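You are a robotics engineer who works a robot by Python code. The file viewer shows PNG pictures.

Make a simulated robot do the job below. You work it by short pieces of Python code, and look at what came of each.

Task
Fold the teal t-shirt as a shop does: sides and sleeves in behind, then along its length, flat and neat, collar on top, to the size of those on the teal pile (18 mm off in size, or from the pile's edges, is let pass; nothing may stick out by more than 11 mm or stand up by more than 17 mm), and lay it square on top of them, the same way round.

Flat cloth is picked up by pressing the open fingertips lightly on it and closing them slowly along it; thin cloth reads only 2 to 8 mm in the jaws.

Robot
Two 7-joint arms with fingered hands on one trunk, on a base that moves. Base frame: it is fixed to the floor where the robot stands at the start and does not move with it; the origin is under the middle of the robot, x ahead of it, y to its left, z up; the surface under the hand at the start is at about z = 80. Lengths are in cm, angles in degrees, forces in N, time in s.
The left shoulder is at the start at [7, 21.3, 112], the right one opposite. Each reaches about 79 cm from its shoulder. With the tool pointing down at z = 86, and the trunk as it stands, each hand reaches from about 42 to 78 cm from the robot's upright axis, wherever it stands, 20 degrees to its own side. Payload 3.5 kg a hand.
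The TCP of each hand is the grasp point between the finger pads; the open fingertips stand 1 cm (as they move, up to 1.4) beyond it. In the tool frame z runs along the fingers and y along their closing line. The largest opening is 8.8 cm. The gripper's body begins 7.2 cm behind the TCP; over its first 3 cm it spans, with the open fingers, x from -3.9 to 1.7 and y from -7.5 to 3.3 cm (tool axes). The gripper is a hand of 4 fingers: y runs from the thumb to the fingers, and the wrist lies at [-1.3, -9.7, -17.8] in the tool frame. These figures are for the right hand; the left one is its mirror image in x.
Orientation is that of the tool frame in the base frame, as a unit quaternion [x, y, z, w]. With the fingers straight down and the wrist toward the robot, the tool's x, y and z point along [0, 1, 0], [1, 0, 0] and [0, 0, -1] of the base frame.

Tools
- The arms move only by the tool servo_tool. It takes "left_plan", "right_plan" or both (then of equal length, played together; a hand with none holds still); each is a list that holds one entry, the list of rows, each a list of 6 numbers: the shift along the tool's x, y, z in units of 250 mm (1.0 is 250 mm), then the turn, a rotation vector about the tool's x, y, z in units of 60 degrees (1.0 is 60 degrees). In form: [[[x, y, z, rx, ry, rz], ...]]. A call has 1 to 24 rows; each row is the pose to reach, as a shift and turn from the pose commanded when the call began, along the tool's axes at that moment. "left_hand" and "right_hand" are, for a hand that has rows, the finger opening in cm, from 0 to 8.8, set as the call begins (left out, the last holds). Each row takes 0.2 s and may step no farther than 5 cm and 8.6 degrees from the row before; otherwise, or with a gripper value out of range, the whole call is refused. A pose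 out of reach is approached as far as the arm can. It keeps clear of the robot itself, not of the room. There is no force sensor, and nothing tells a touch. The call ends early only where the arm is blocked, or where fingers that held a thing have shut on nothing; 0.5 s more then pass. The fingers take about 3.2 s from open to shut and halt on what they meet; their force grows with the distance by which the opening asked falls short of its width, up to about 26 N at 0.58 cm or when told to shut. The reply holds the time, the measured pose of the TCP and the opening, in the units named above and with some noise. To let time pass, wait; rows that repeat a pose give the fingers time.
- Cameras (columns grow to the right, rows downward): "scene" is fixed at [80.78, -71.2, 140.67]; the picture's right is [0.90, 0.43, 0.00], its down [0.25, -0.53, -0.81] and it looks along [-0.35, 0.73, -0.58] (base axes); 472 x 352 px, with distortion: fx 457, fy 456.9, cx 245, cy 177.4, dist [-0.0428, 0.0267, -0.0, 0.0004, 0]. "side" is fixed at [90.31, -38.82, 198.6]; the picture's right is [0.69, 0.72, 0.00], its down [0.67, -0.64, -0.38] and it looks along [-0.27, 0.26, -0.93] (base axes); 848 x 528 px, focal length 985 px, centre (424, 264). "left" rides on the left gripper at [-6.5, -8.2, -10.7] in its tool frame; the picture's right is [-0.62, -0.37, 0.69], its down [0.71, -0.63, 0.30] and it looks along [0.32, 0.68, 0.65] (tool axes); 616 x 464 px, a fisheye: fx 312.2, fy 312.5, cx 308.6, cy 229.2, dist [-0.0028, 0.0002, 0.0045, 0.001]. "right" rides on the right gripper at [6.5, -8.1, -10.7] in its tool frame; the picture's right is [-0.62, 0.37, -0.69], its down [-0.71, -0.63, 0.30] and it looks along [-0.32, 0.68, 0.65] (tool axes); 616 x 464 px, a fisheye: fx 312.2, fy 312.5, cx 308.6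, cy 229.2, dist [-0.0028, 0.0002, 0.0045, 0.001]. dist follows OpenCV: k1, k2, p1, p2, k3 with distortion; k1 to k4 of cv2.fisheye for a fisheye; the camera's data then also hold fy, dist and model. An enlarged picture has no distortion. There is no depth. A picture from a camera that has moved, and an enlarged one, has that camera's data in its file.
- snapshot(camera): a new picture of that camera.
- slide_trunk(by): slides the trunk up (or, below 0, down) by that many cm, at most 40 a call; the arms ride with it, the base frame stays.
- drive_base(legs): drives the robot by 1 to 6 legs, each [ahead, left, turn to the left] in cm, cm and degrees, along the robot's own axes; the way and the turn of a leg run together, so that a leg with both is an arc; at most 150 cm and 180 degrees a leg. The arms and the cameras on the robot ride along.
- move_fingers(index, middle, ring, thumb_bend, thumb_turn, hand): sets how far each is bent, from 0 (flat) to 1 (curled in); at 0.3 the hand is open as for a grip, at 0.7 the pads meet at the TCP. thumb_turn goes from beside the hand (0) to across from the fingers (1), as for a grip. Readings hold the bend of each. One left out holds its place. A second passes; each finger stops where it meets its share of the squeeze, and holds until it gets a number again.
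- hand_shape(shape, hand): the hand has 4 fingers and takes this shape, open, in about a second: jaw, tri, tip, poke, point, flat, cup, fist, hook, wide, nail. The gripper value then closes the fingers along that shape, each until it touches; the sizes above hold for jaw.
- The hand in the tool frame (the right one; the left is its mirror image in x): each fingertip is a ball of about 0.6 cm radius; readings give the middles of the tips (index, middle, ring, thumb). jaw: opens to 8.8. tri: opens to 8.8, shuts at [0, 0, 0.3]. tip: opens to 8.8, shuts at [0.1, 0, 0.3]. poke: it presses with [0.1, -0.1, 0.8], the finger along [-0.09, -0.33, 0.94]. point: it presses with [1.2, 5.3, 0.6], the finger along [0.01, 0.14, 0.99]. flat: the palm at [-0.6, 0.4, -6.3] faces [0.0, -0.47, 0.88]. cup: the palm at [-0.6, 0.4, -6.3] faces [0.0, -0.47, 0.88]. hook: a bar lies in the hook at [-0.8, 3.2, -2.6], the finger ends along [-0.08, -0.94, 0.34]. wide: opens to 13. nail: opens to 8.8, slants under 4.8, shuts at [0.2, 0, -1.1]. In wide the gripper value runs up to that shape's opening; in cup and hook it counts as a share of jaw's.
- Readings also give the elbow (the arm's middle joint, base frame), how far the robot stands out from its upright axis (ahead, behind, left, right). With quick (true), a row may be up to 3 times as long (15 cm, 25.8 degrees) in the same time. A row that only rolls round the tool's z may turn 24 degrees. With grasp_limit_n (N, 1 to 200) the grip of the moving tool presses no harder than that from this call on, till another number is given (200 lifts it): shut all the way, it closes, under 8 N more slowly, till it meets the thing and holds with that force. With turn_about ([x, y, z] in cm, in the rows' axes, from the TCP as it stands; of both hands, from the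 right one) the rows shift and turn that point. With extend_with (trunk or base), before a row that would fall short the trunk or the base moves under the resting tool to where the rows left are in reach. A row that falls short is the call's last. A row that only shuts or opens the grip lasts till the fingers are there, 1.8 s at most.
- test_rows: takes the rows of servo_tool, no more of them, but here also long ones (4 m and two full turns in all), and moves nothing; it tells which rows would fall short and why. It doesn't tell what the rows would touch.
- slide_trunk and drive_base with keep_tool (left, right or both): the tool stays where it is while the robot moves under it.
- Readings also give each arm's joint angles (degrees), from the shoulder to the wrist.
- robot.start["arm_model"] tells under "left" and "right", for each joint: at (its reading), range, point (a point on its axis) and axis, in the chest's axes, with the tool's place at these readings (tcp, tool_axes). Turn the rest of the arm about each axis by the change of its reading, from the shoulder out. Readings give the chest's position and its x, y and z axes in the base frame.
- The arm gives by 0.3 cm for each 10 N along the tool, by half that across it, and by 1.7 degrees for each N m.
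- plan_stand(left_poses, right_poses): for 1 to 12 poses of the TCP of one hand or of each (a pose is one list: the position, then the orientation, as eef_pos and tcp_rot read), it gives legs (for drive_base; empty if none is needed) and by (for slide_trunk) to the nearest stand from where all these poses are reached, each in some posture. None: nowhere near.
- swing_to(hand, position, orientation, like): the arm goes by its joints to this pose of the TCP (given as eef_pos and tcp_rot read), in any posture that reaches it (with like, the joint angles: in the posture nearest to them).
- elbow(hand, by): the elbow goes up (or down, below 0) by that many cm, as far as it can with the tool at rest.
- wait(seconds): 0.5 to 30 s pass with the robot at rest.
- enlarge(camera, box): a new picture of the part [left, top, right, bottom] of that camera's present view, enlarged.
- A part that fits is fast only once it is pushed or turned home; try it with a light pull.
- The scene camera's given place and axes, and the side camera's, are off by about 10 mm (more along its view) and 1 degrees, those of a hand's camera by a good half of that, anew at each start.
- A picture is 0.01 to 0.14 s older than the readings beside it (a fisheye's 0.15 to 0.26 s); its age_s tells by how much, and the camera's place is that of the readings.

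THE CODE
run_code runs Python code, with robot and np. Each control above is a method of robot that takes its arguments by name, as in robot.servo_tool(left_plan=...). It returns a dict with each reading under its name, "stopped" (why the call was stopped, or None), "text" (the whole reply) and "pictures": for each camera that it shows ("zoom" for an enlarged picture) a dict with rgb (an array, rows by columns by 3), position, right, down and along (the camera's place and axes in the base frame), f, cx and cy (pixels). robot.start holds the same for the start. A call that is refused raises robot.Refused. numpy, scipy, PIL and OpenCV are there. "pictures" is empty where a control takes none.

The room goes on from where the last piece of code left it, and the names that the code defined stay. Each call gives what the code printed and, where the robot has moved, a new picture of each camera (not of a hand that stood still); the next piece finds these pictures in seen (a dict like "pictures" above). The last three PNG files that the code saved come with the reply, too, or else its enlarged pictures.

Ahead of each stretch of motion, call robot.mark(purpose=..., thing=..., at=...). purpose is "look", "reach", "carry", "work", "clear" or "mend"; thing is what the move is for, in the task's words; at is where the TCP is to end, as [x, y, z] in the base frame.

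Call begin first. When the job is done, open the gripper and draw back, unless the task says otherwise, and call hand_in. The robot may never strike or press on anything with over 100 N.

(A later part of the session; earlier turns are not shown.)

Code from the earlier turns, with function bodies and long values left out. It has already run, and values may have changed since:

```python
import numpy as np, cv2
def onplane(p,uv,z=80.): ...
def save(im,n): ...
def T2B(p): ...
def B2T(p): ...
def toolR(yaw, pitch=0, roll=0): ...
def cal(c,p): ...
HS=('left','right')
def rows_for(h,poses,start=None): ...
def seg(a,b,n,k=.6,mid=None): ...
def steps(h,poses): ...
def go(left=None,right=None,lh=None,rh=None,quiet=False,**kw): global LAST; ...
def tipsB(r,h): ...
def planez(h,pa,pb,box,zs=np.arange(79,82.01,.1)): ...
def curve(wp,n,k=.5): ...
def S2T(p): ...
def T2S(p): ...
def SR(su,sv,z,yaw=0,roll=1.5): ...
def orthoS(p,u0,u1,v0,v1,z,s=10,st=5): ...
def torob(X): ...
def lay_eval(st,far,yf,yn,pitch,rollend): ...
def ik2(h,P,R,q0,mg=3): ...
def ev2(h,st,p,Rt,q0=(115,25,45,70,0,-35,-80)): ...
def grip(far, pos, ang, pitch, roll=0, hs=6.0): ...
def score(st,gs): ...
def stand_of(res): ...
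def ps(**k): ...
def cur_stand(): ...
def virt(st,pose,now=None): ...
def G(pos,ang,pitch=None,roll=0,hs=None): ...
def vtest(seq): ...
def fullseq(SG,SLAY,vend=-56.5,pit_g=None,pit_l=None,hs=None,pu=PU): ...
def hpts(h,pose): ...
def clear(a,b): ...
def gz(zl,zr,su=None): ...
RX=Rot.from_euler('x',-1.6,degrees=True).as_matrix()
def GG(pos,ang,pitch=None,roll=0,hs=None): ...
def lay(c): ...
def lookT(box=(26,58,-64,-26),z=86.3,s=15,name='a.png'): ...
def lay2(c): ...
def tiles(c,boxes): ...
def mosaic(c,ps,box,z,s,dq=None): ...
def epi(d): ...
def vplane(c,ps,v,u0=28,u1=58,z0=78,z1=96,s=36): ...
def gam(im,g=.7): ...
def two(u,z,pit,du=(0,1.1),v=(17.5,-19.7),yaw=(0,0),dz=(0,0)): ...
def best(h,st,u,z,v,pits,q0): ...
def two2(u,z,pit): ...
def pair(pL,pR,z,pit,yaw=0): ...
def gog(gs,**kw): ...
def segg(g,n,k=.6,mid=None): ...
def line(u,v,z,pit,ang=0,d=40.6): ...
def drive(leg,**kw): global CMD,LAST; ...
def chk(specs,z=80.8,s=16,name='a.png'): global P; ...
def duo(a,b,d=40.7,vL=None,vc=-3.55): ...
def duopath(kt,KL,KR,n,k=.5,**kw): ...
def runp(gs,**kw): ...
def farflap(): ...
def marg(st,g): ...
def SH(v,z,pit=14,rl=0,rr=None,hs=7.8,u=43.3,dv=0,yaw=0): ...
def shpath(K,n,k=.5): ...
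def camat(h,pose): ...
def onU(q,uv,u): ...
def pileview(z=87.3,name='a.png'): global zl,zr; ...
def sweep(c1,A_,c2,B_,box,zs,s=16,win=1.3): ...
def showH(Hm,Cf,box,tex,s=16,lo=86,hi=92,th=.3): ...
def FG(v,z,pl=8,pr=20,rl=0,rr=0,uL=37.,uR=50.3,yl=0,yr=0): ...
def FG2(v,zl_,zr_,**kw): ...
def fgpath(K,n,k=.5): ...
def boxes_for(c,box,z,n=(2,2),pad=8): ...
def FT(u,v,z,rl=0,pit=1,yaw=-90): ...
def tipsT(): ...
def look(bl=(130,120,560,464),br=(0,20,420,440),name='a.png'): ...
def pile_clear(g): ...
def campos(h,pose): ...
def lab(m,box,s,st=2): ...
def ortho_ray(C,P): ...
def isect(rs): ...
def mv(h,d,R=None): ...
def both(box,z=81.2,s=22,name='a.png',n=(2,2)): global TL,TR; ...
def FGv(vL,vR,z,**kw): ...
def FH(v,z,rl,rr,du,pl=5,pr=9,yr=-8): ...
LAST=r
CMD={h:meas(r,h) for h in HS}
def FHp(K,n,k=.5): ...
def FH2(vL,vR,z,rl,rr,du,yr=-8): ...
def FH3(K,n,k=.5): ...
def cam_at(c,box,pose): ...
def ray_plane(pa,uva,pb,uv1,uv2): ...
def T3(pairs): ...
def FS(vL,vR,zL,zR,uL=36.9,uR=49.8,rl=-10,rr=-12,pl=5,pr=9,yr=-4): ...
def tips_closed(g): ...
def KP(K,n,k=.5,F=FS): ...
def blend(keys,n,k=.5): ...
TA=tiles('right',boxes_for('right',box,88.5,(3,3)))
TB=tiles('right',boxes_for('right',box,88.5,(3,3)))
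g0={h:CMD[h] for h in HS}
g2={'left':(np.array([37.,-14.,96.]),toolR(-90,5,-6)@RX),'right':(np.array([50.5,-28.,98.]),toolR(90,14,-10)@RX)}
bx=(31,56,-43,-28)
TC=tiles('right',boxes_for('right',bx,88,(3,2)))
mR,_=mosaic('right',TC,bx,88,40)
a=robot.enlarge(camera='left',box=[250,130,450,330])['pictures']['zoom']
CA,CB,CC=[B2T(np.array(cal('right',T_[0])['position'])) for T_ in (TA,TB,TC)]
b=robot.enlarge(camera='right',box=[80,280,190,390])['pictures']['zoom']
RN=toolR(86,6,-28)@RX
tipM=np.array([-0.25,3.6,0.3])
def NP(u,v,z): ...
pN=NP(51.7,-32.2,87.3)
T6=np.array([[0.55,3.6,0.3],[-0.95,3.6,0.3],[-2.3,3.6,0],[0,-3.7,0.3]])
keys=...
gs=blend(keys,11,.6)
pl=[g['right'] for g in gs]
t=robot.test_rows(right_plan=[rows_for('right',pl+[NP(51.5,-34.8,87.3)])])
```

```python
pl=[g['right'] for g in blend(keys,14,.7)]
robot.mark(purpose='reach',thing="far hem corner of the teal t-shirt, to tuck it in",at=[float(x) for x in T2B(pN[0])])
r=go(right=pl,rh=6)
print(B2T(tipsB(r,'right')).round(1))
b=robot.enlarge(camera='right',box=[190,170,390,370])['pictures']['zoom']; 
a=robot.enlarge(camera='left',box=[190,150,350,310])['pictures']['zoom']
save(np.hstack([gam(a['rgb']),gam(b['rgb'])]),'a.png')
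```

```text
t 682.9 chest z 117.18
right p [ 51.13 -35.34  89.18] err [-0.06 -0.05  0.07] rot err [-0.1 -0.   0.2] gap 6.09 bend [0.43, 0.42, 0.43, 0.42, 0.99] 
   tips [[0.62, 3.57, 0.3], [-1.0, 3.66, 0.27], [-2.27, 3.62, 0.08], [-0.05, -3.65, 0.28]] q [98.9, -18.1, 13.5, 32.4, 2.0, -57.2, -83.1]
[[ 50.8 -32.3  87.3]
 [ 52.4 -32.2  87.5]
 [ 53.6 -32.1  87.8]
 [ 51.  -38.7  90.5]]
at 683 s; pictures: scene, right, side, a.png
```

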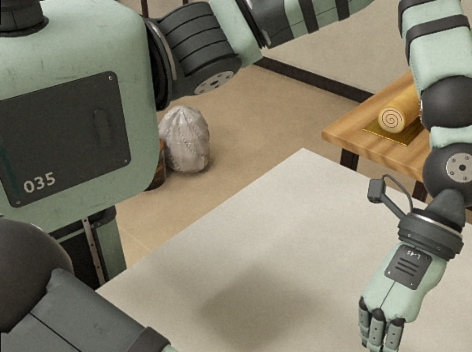

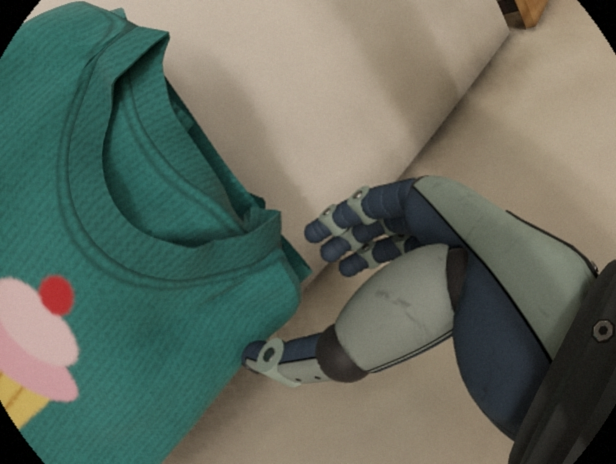

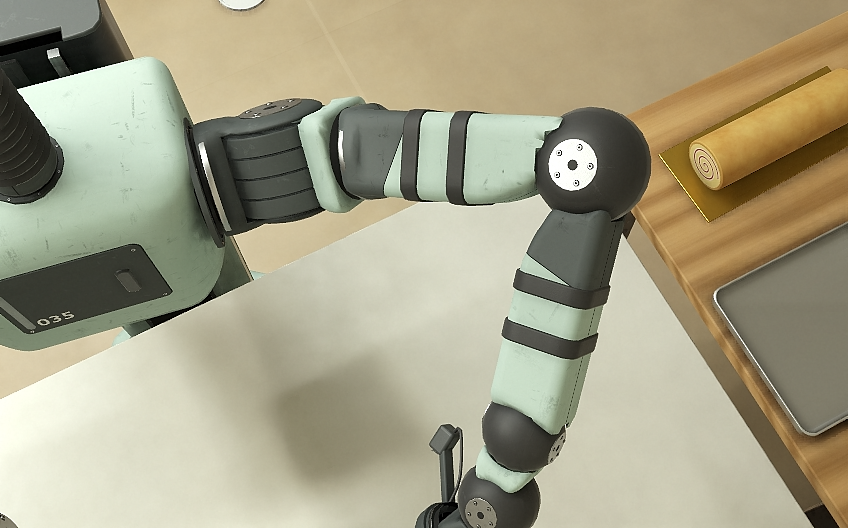

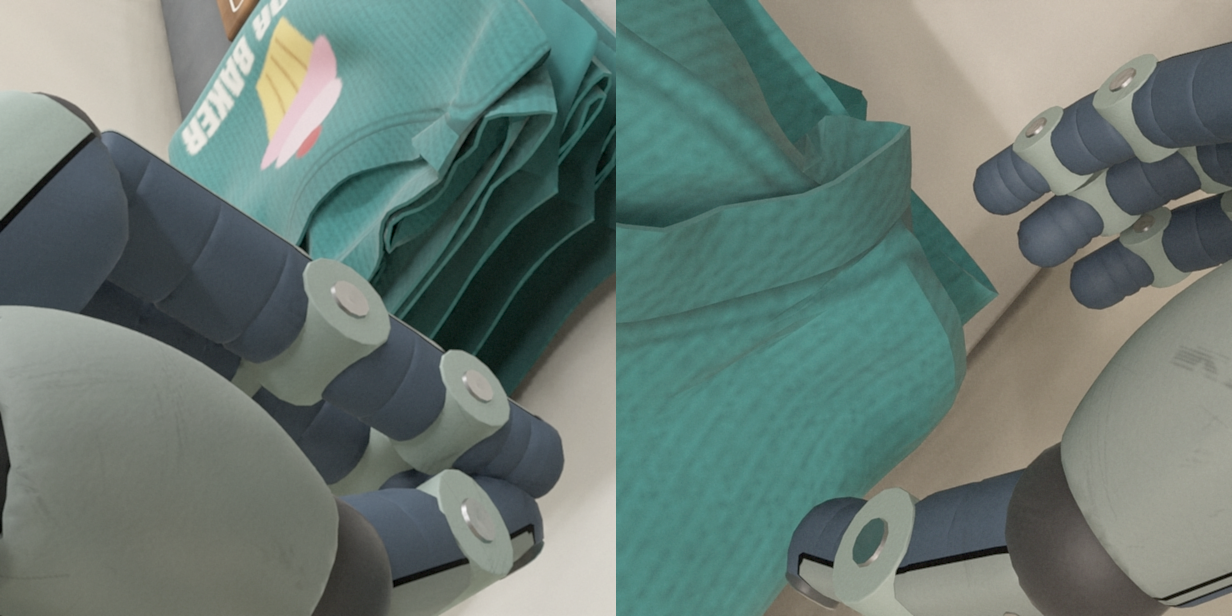

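```python
pP=NP(51.5,-34.6,87.25)
robot.mark(purpose='work',thing="far hem corner of the teal t-shirt, tucked under the shoulder",at=[float(x) for x in T2B(pP[0])])
r=go(right=seg(CMD['right'],pP,7,.5))
print(B2T(tipsB(r,'right')).round(1))
b=robot.enlarge(camera='right',box=[190,150,390,350])['pictures']['zoom']; 
save(gam(b['rgb']),'a.png')
bx=(31,56,-52,-29)
TD=tiles('right',boxes_for('right',bx,88.5,(2,2))); mR,_=mosaic('right',TD,bx,88.5,30)
save(lab(mR,bx,30),'b.png')
```

```text
t 684.7 chest z 117.18
right p [ 50.85 -37.74  89.24] err [-0.13 -0.05  0.18] rot err [ 0.  -0.1  0.3] gap 6.09 bend [0.42, 0.42, 0.43, 0.42, 0.99] 
   tips [[0.62, 3.57, 0.3], [-1.0, 3.66, 0.27], [-2.27, 3.62, 0.08], [-0.05, -3.65, 0.28]] q [102.0, -15.0, 13.5, 38.8, 0.4, -54.2, -84.1]
[[ 50.5 -34.7  87.3]
 [ 52.1 -34.6  87.5]
 [ 53.3 -34.5  87.9]
 [ 50.7 -41.1  90.6]]
at 685 s; pictures: scene, right, side, a.png, b.png
```

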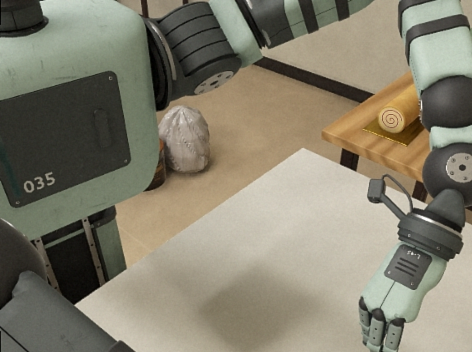

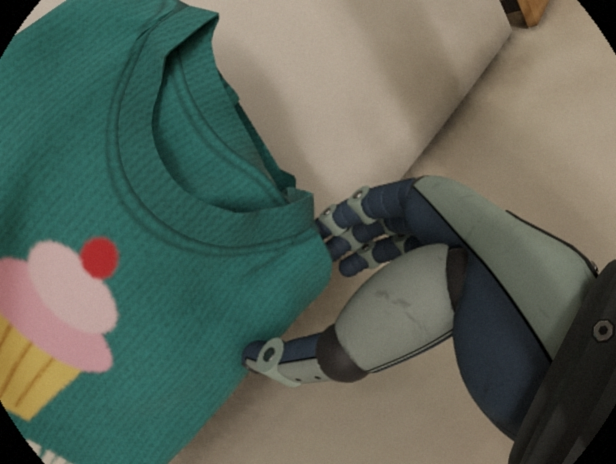

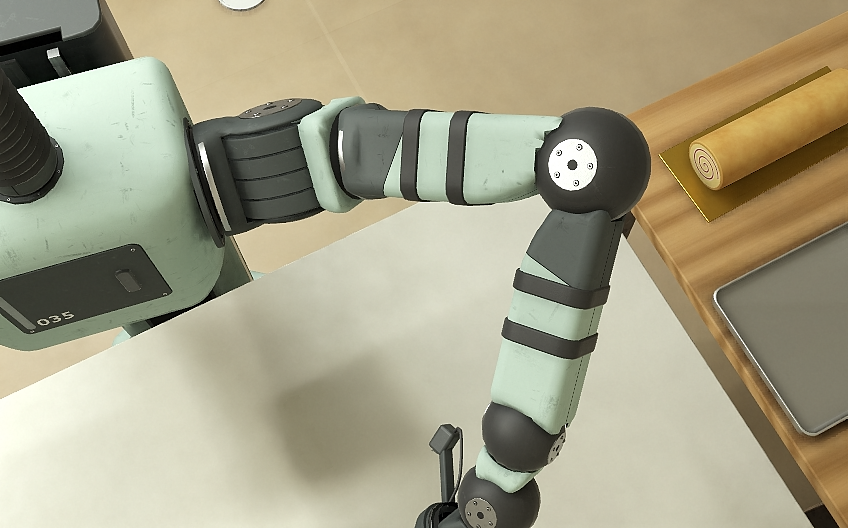

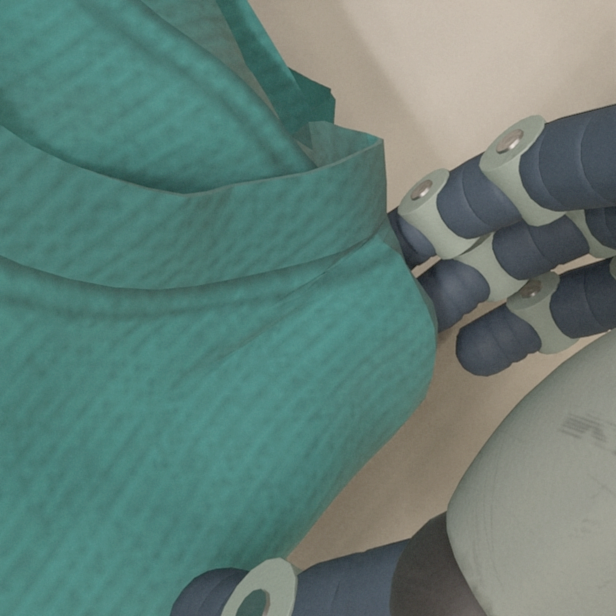

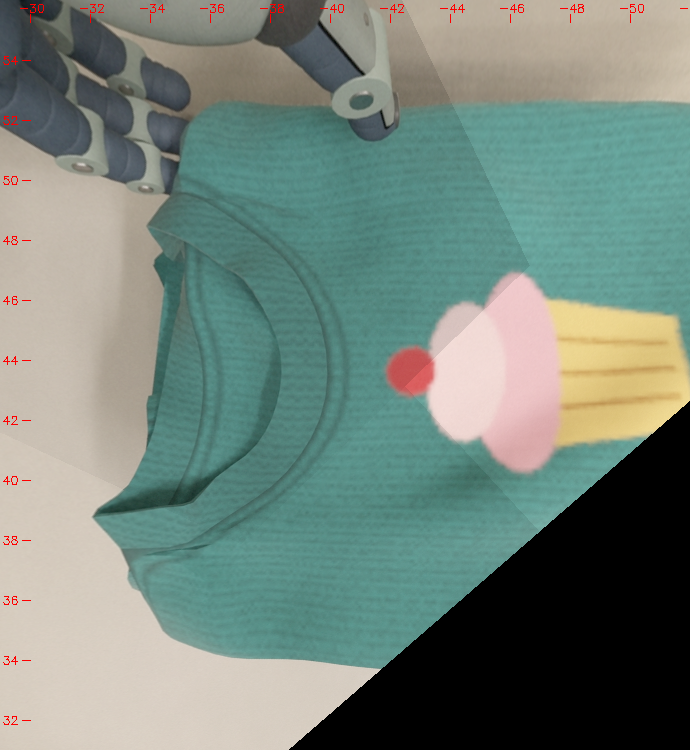

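```python
pV=(np.array([50.5,-28.,98.]),toolR(90,14,-10)@RX)
keys=[{'left':CMD['left'],'right':CMD['right']},{'left':CMD['left'],'right':NP(51.5,-31.8,87.6)},{'left':CMD['left'],'right':NP(51.3,-28.8,90.5)},{'left':CMD['left'],'right':pV}]
pl=[g['right'] for g in blend(keys,14,.6)]; print(np.round(steps('right',pl),1))
robot.mark(purpose='clear',thing='folded teal t-shirt on the teal pile',at=[float(x) for x in T2B(pV[0])])
r=go(right=pl)
bx=(31,56,-46,-28)
TE=tiles('right',boxes_for('right',bx,88,(3,2))); mR,_=mosaic('right',TE,bx,88,36)
mC,_=mosaic('right',TC,bx,88,36)
save(np.hstack([lab(mC,bx,36),lab(mR,bx,36)]),'b.png')
b=robot.enlarge(camera='right',box=[60,260,200,400])['pictures']['zoom']
a=robot.enlarge(camera='left',box=[220,90,390,260])['pictures']['zoom']
save(np.hstack([gam(a['rgb']),gam(b['rgb'])]),'a.png')
```

```text
[1.4 3.6]
t 688.7 chest z 117.18
right p [ 50.38 -28.03  98.09] err [-0.12 -0.03  0.09] rot err [-0.  -0.2  0. ] gap 6.09 bend [0.42, 0.42, 0.43, 0.42, 0.99] 
   tips [[0.62, 3.57, 0.3], [-1.0, 3.66, 0.27], [-2.27, 3.62, 0.08], [-0.05, -3.65, 0.28]] q [114.0, -10.9, 27.7, 51.8, -8.4, -46.5, -80.9]
at 689 s; pictures: scene, right, side, b.png, a.png
```

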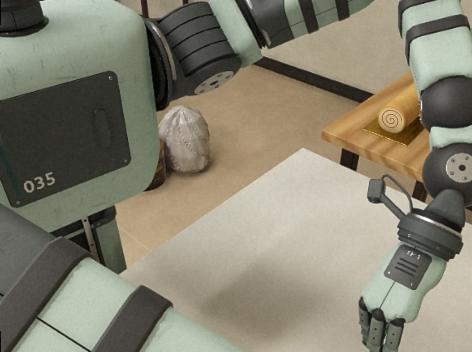

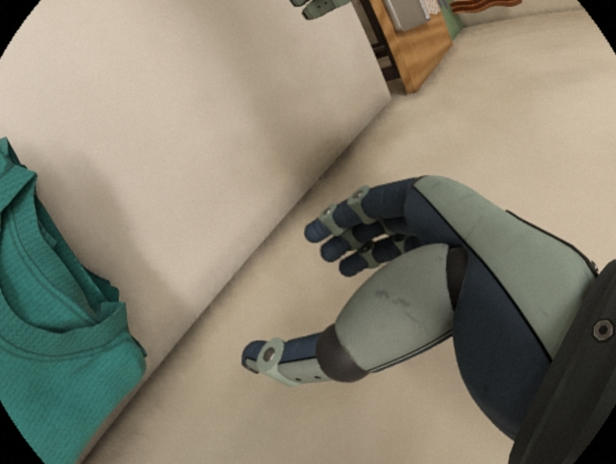

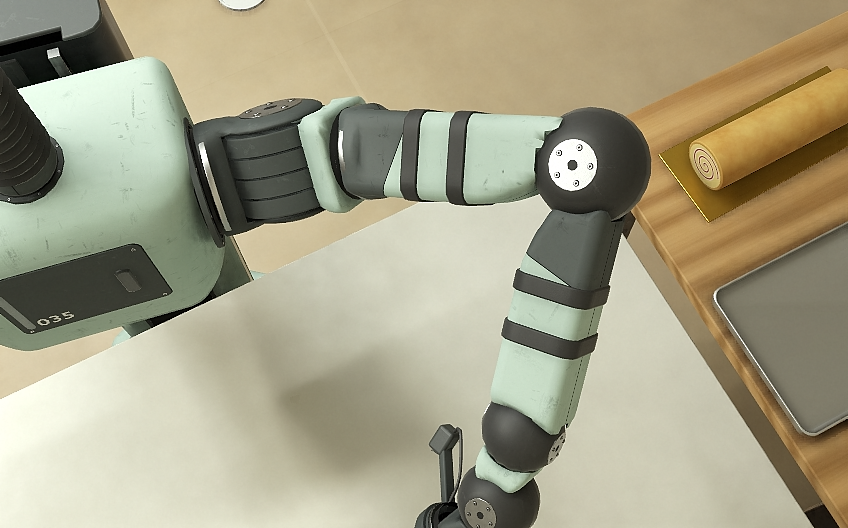

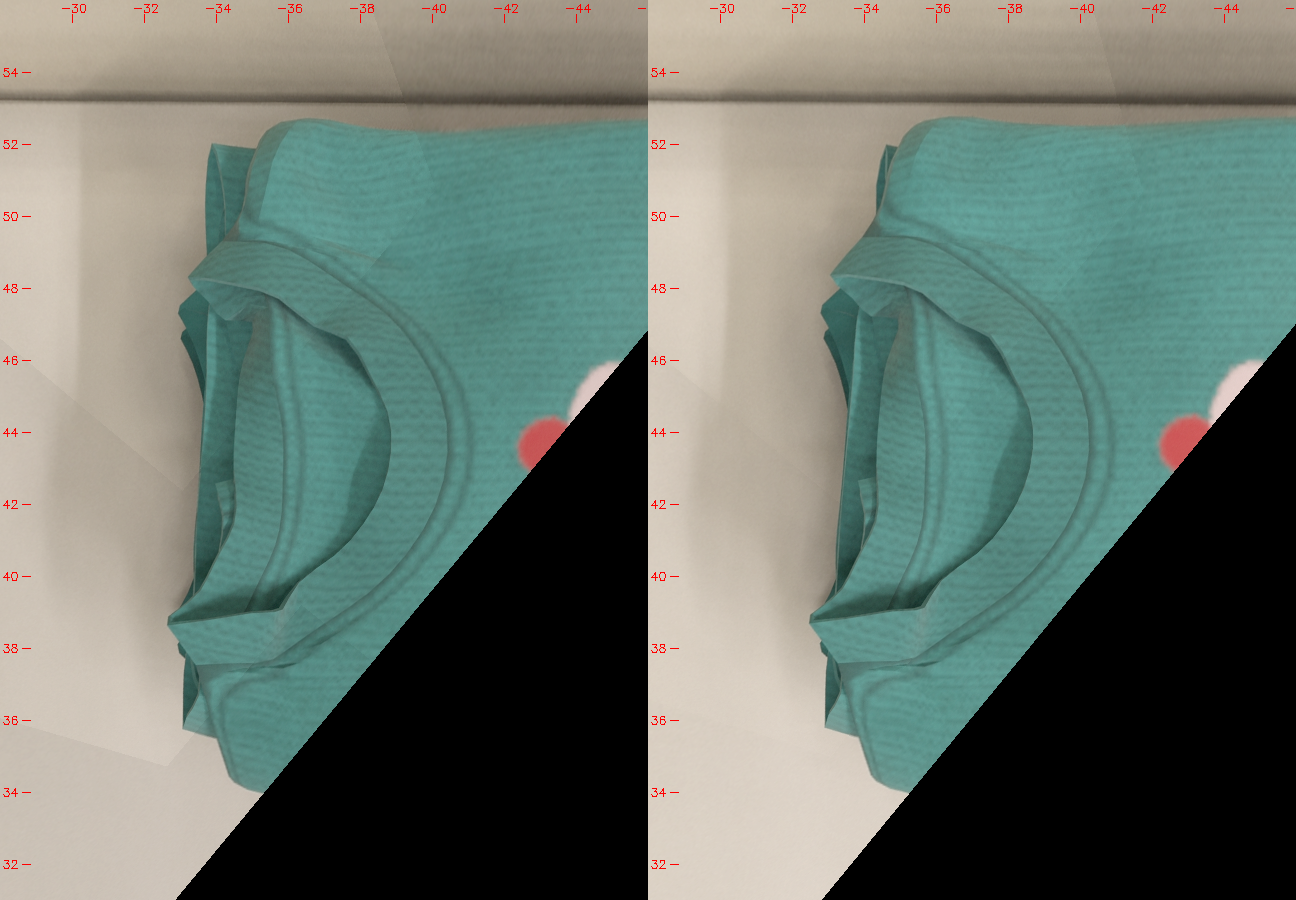

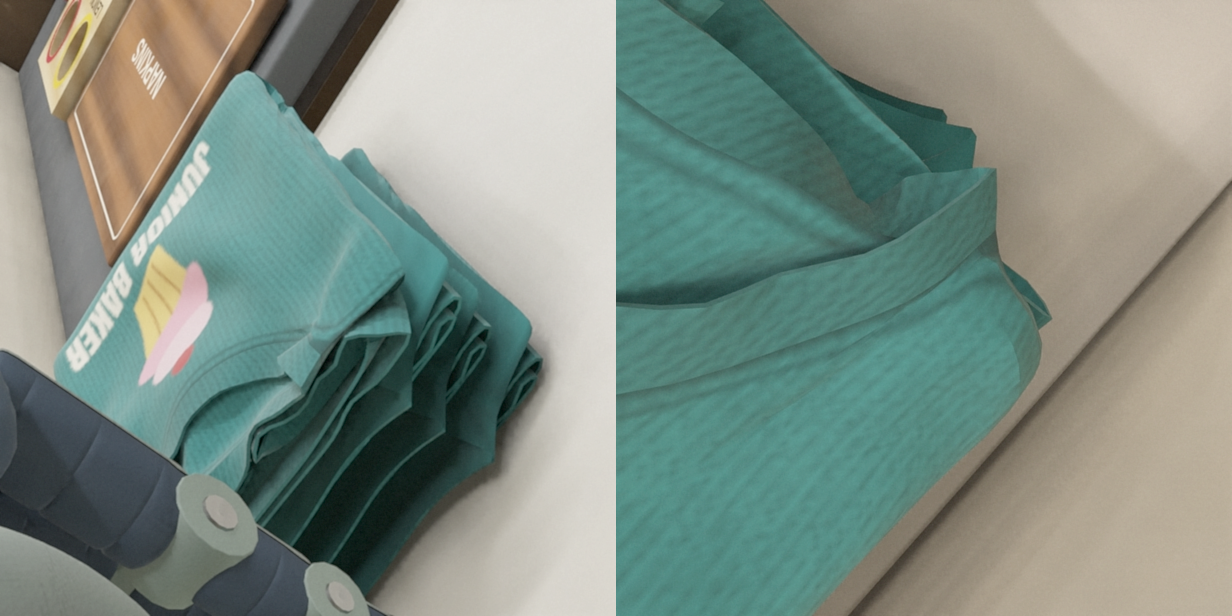

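```python
RN2=toolR(90,0,-28)@RX
tip2=np.array([-1.63,3.64,0.18])
def NP2(u,v,z): return (np.array([u,v,z])-RN2@tip2,RN2)
pN2=NP2(35.5,-31.2,87.15); pP2=NP2(35.6,-33.6,87.15)
T6=np.array(LAST['right_fingertips'])
print(pN2[0].round(1),(pN2[0]+T6@RN2.T).round(1))
pLrest=(np.array([36.,-6.,97.]),toolR(-90,5,0)@RX)
keys=[{'left':CMD['left'],'right':CMD['right']},{'left':(np.array([36.3,-8.,96.7]),toolR(-90,5,-1.5)@RX),'right':NP2(38.5,-27.5,93.2)},{'left':(np.array([36.05,-6.3,96.95]),pLrest[1]),'right':NP2(35.6,-29.6,89.3)},{'left':pLrest,'right':pN2}]
gs=blend(keys,15,.6)
print([round(clear(g['left'],g['right']),1) for g in gs],[pile_clear(g)[1] for g in gs[-4:]])
print([ (g['right'][0]+g['right'][1]@T6[3]).round(1).tolist() for g in gs[5:]])
print('left static',[round(clear(CMD['left'],g['right']),1) for g in gs])
t=robot.test_rows(right_plan=[rows_for('right',[g['right'] for g in gs]+[pP2])],left_plan=[rows_for('left',[g['left'] for g in gs]+[pLrest])]); print(t['text'][:600])
t=robot.test_rows(right_plan=[rows_for('right',[g['right'] for g in gs]+[pP2])]); print(t['text'][:600])
```

```text
[ 33.9 -34.4  88.9] [[ 33.2 -31.3  87.1]
 [ 34.9 -31.2  87.1]
 [ 36.1 -31.2  87.2]
 [ 33.9 -37.8  90.3]]
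[8.6, 8.0, 7.6, 7.3, 7.5, 8.2, 9.2, 10.6, 11.6, 12.8, 14.2, 15.5, 16.5, 17.5, 18.1] [(4.6, 9, 'wall', 17.4), (3.4, 9, 'wall', 17.5), (2.5, 9, 'wall', 17.5), (1.8, 9, 'wall', 17.5)]
[[41.7, -32.7, 97.8], [40.0, -33.1, 97.4], [38.4, -33.6, 96.9], [37.0, -34.0, 96.4], [35.7, -34.6, 95.4], [34.6, -35.3, 94.0], [34.1, -36.0, 92.7], [34.0, -36.7, 91.7], [33.9, -37.3, 90.9], [33.9, -37.8, 90.3]]
left static [8.4, 7.5, 6.4, 5.5, 4.8, 4.7, 5.1, 5.6, 5.9, 6.5, 7.3, 8.2, 8.9, 9.5, 10.1]
every row is in reach
left fingertips at the last pose, as now bent (base frame): [[82.8, -29.9, 96.8], [84.2, -30.5, 97.0], [85.5, -30.9, 97.3], [83.6, -29.7, 97.1]]
right fingertips at the last pose, as now bent (base frame): [[73.0, -55.9, 87.2], [74.5, -56.3, 87.2], [75.7, -56.6, 87.4], [71.6, -62.3, 90.4]]
every row is in reach
right fingertips at the last pose, as now bent (base frame): [[73.0, -55.9, 87.2], [74.5, -56.3, 87.2], [75.7, -56.6, 87.4], [71.6, -62.3, 90.4]]
at 689 s; pictures: scene, side
```

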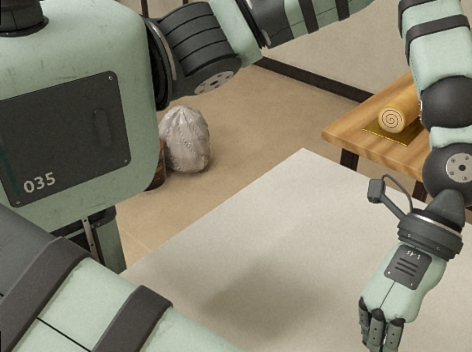

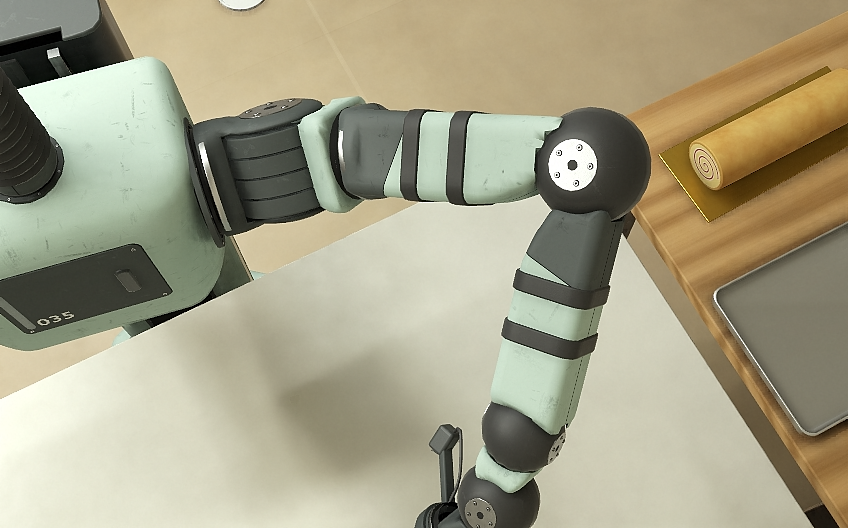

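```python
robot.mark(purpose='reach',thing="near hem corner of the teal t-shirt, to tuck it in",at=[float(x) for x in T2B(pN2[0])])
r=runp(gs,lh=6)
print(B2T(tipsB(r,'right')).round(1))
b=robot.enlarge(camera='right',box=[230,170,430,370])['pictures']['zoom']; 
a=robot.enlarge(camera='left',box=[250,80,400,230])['pictures']['zoom']
save(np.hstack([gam(a['rgb']),gam(b['rgb'])]),'a.png')
```

```text
[0.8 0.6] [1.9 3.2]
t 692.8 chest z 117.29
left p [35.93 -6.06 97.25] err [-0.07 -0.06  0.25] rot err [0.2 0.1 0.2] gap 5.84 bend [0.42, 0.43, 0.43, 0.44, 0.99] 
   tips [[-0.57, 3.54, 0.32], [0.91, 3.58, 0.31], [2.28, 3.65, 0.0], [0.01, -3.71, 0.26]] q [153.3, 57.5, 9.3, 115.5, 19.5, -33.4, -113.3]
right p [ 33.84 -34.43  89.06] err [-0.03 -0.05  0.13] rot err [-0.1  0.   0.1] gap 6.09 bend [0.42, 0.42, 0.43, 0.42, 0.99] 
   tips [[0.62, 3.57, 0.3], [-1.0, 3.66, 0.27], [-2.27, 3.62, 0.08], [-0.05, -3.65, 0.28]] q [125.7, -10.5, 26.7, 94.2, 6.2, -29.6, -79.7]
[[ 33.2 -31.4  87.2]
 [ 34.8 -31.3  87.2]
 [ 36.1 -31.2  87.4]
 [ 33.9 -37.8  90.4]]
at 693 s; pictures: scene, right, left, side, a.png
```

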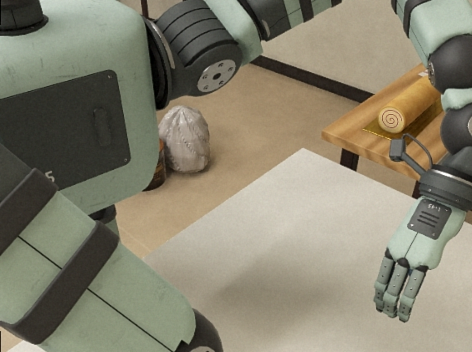

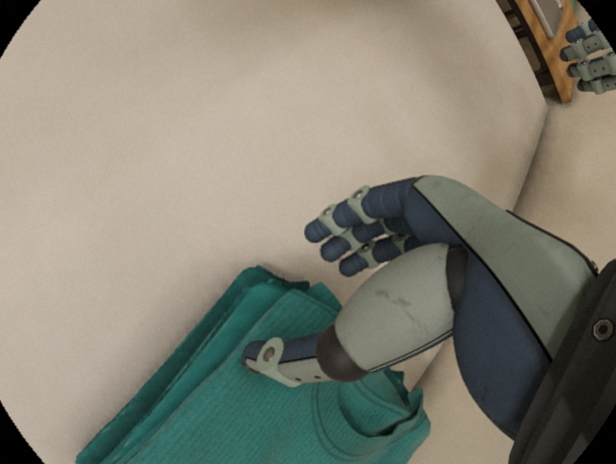

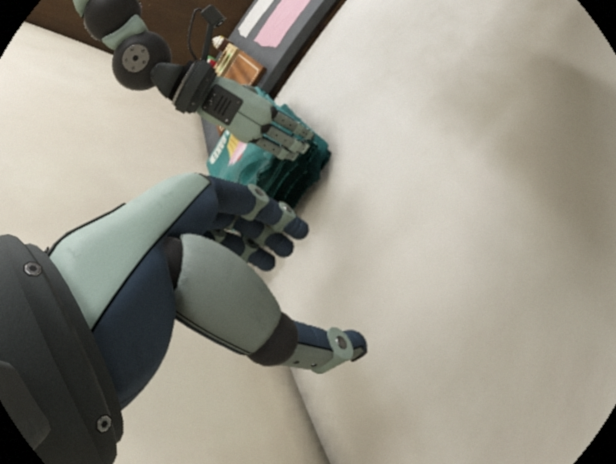

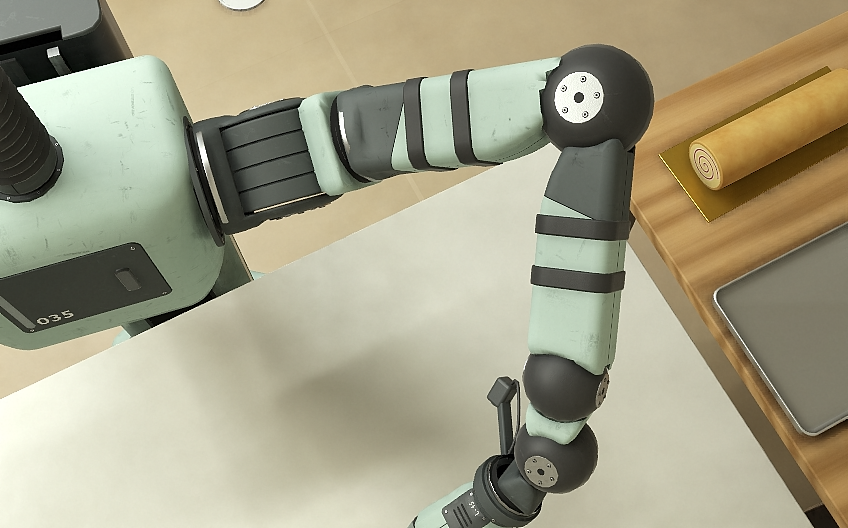

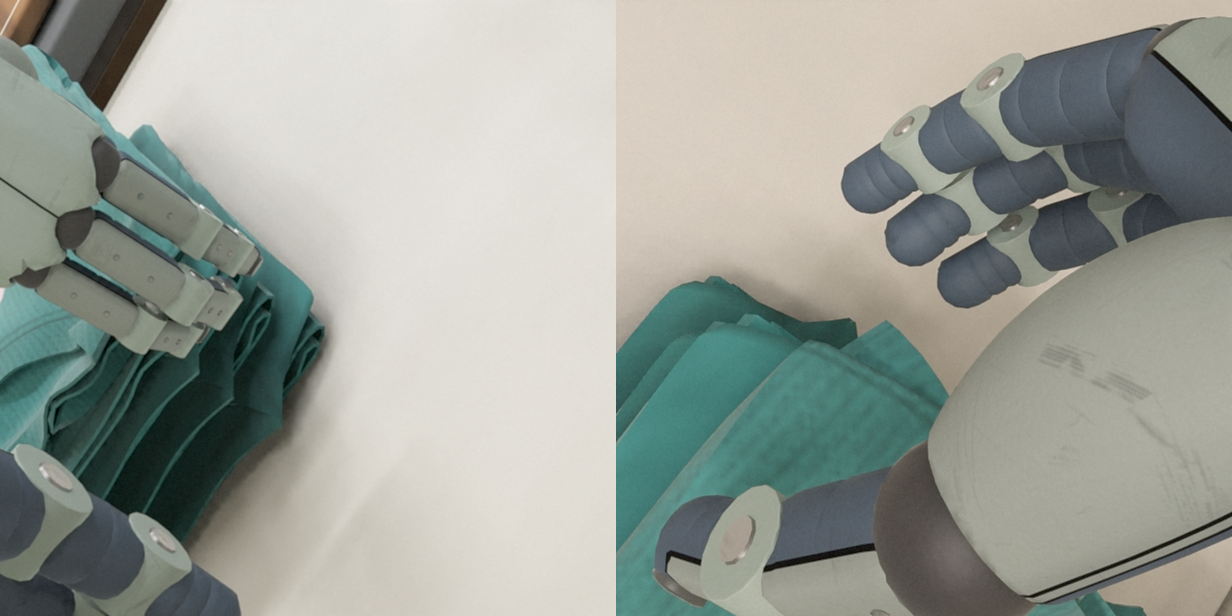

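```python
cb=cal('right',b); Cn=B2T(np.array(cb['position'])); CE=B2T(np.array(cal('right',TE[0])['position']))
print('hem corner',isect([(Cn,B2T(onplane(cb,[(272,321)],88)[0])),(CE,(35.8,-32.9,88))]))
print('shoulder',isect([(Cn,B2T(onplane(cb,[(205,342)],88)[0])),(CE,(34.4,-34.2,88))]))
```

```text
hem corner (array([ 35.57, -32.88,  87.19]), [0.04, 0.04])
shoulder (array([ 34.39, -34.24,  87.93]), [0.05, 0.05])
at 693 s; pictures: none, as the robot has not moved
```

```python
pP2=NP2(35.75,-33.75,87.05)
robot.mark(purpose='work',thing="near hem corner of the teal t-shirt, tucked under the shoulder",at=[float(x) for x in T2B(pP2[0])])
r=go(right=seg(CMD['right'],pP2,7,.5))
b=robot.enlarge(camera='right',box=[230,170,430,370])['pictures']['zoom']; 
a=robot.enlarge(camera='left',box=[220,80,370,230])['pictures']['zoom']
save(np.hstack([gam(a['rgb']),gam(b['rgb'])]),'a.png')
pV2=(np.array([46.,-27.,100.]),toolR(90,10,-10)@RX)
L_=CMD['left']
keys=[{'left':L_,'right':CMD['right']},{'left':L_,'right':NP2(35.75,-30.8,87.5)},{'left':L_,'right':NP2(37,-27.8,91.5)},{'left':L_,'right':pV2}]
gs=blend(keys,15,.6); pl=[g['right'] for g in gs]; print(np.round(steps('right',pl),1),[round(clear(g['left'],g['right']),1) for g in gs])
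robot.mark(purpose='clear',thing='folded teal t-shirt on the teal pile',at=[float(x) for x in T2B(pV2[0])])
r=go(right=pl)
bx=(31,56,-46,-28)
TF=tiles('right',boxes_for('right',bx,88,(3,2))); mR,_=mosaic('right',TF,bx,88,36)
mC,_=mosaic('right',TE,bx,88,36)
save(np.hstack([lab(mC,bx,36),lab(mR,bx,36)]),'b.png')
a=robot.enlarge(camera='left',box=[195,70,345,220])['pictures']['zoom']
save(gam(a['rgb']),'c.png')
print(B2T(np.array(cal('right',TF[0])['position'])))
```

```text
t 694.7 chest z 117.29
right p [ 34.1  -36.92  88.97] err [-0.02  0.01  0.14] rot err [ 0.1 -0.   0.3] gap 6.13 bend [0.42, 0.42, 0.43, 0.42, 0.99] 
   tips [[0.62, 3.57, 0.3], [-0.96, 3.69, 0.39], [-2.27, 3.62, 0.08], [-0.05, -3.65, 0.28]] q [125.8, -8.0, 24.0, 95.2, 4.9, -29.5, -82.6]
[1.9 3. ] [19.9, 18.8, 17.7, 16.5, 15.2, 14.1, 13.4, 12.7, 11.9, 11.2, 10.9, 11.0, 11.2, 11.6, 12.0]
t 698.3 chest z 117.29
right p [ 45.97 -27.07 100.1 ] err [-0.03 -0.07  0.1 ] rot err [-0.2  0.1 -0.2] gap 6.09 bend [0.42, 0.43, 0.43, 0.42, 0.99] 
   tips [[0.62, 3.57, 0.3], [-0.91, 3.65, 0.31], [-2.27, 3.62, 0.08], [-0.05, -3.65, 0.28]] q [121.8, -7.8, 33.4, 65.6, -3.0, -44.2, -80.1]
[ 37.89683836 -33.36941624 110.44693316]
at 698 s; pictures: scene, right, side, a.png, b.png, c.png
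```

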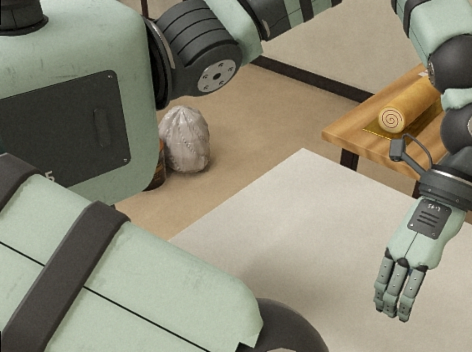

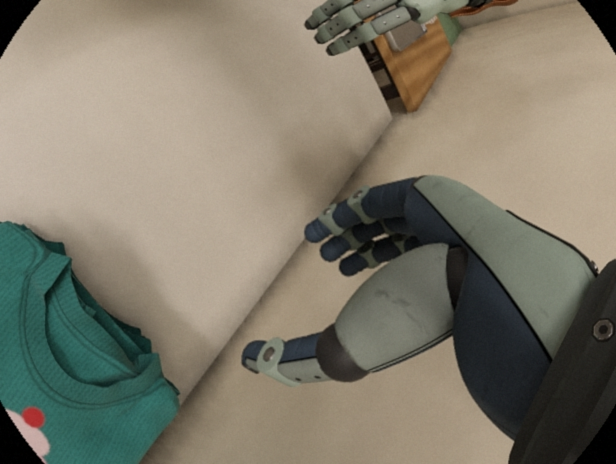

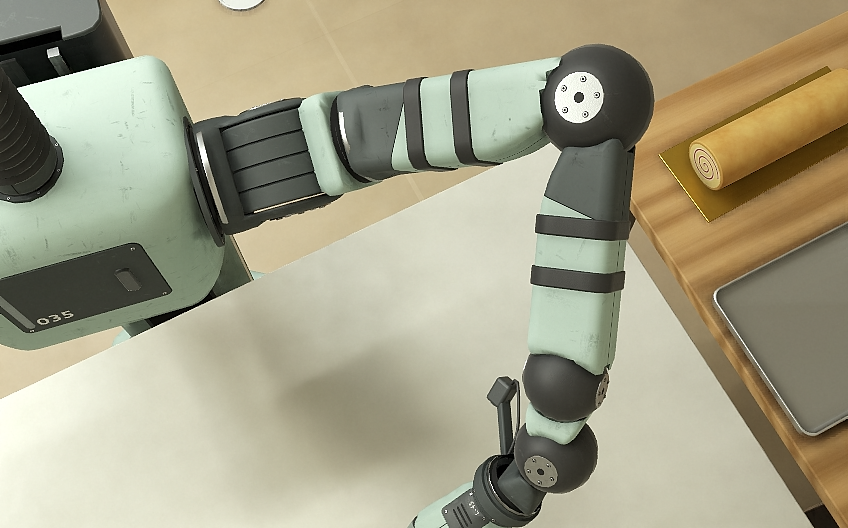

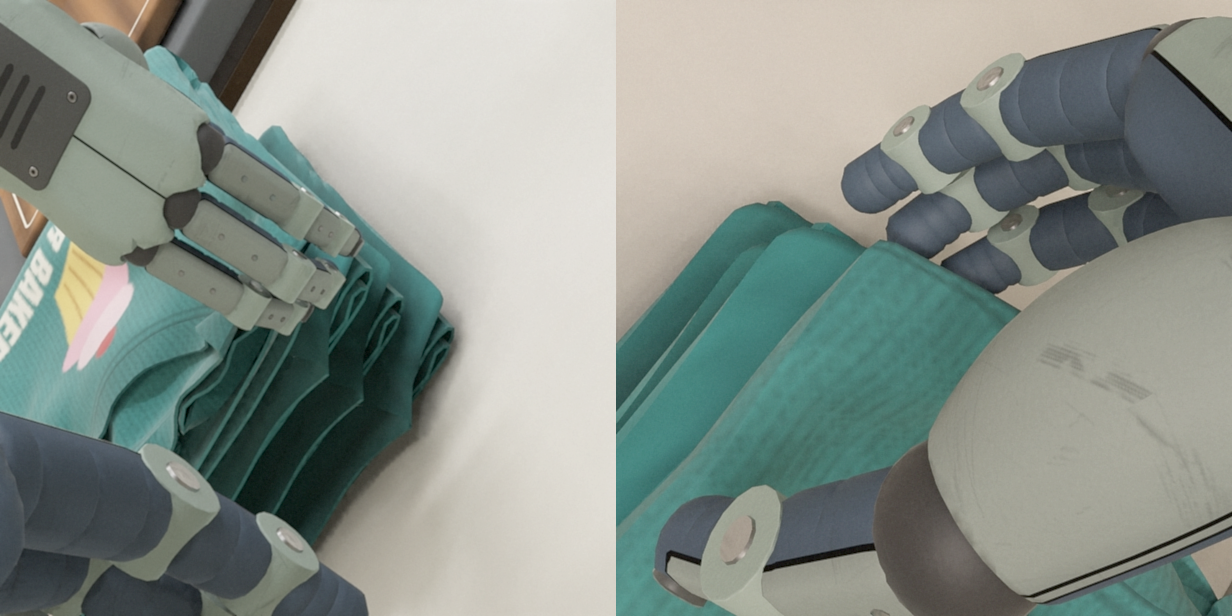

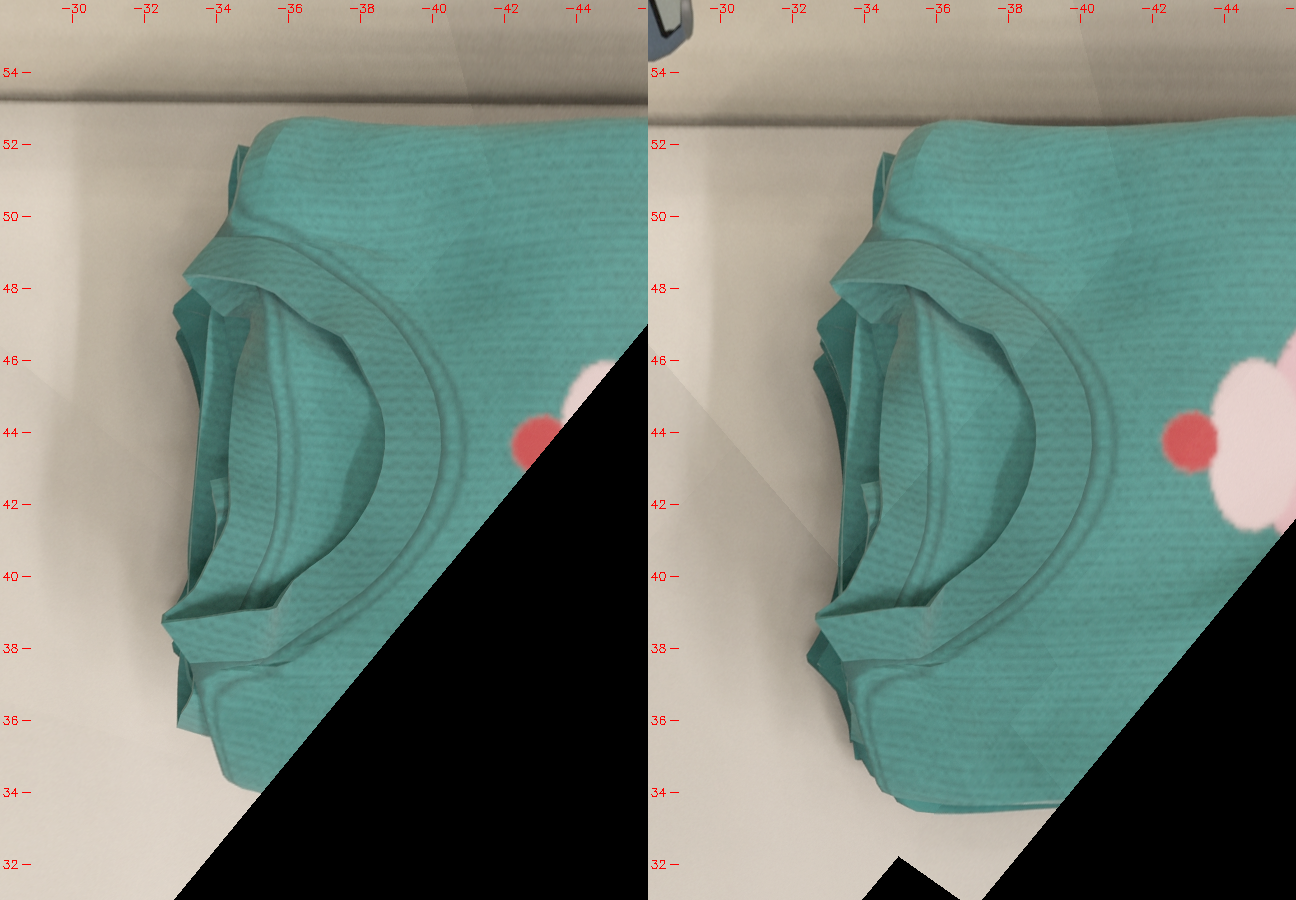

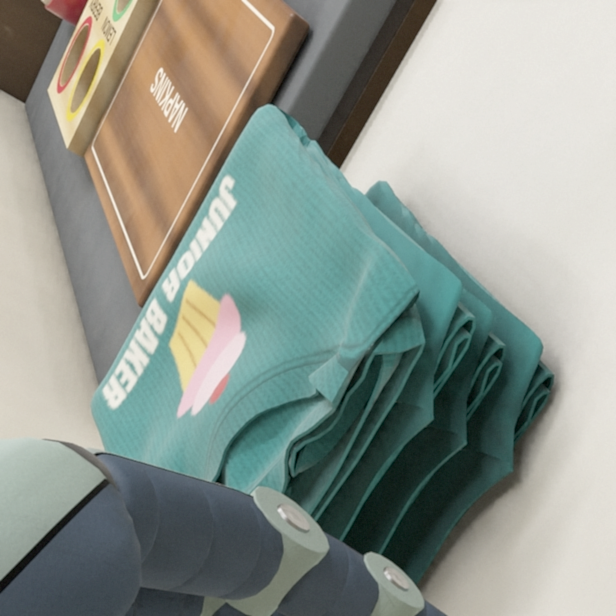

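```python
ca=cal('left',a); CL=B2T(np.array(ca['position'])); CF=B2T(np.array(cal('right',TF[0])['position']))
print('near neck now',isect([(CL,B2T(onplane(ca,[(333,403)],88)[0])),(CF,(38.85,-32.6,88))]))
print('near neck top',B2T(onplane(ca,[(311,377)],89.9)[0]).round(1), 'front collar kink',isect([(CL,B2T(onplane(ca,[(311,377)],88)[0])),(CF,(39.15,-35.8,88))]))
q=cam_at('left',(220,90,390,260),(np.array([37.,-14.,96.]),toolR(-90,5,-6)@RX)); Cq=B2T(np.array(q['position']))
print('near neck before',isect([(Cq,B2T(onplane(q,[(303,385)],88)[0])),(CE,(38.7,-32.45,88))]))
bx=(32,55,-44,-30); zs=np.arange(85,92.6,.15)
sc=sweep('right',TE,'right',TF,bx,zs,s=20); Hm=zs[sc.argmax(0)]; Cf=sc.max(0); tex,_=mosaic('right',TF,bx,88.5,20)
save(showH(Hm,Cf,bx,tex,s=20,lo=85,hi=92),'a.png')
```

```text
near neck now (array([ 39.34, -32.47,  88.92]), [0.55, 0.55])
near neck top [ 39.6 -33.   89.9] front collar kink (array([ 39.71, -35.55,  88.71]), [0.62, 0.62])
near neck before (array([ 39.28, -32.41,  89.19]), [0.43, 0.43])
at 698 s; pictures: a.png
```

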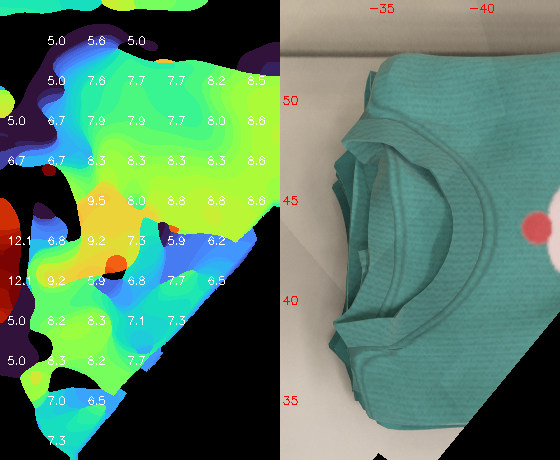

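Request:
hand_in()

```text
Handed in.
```

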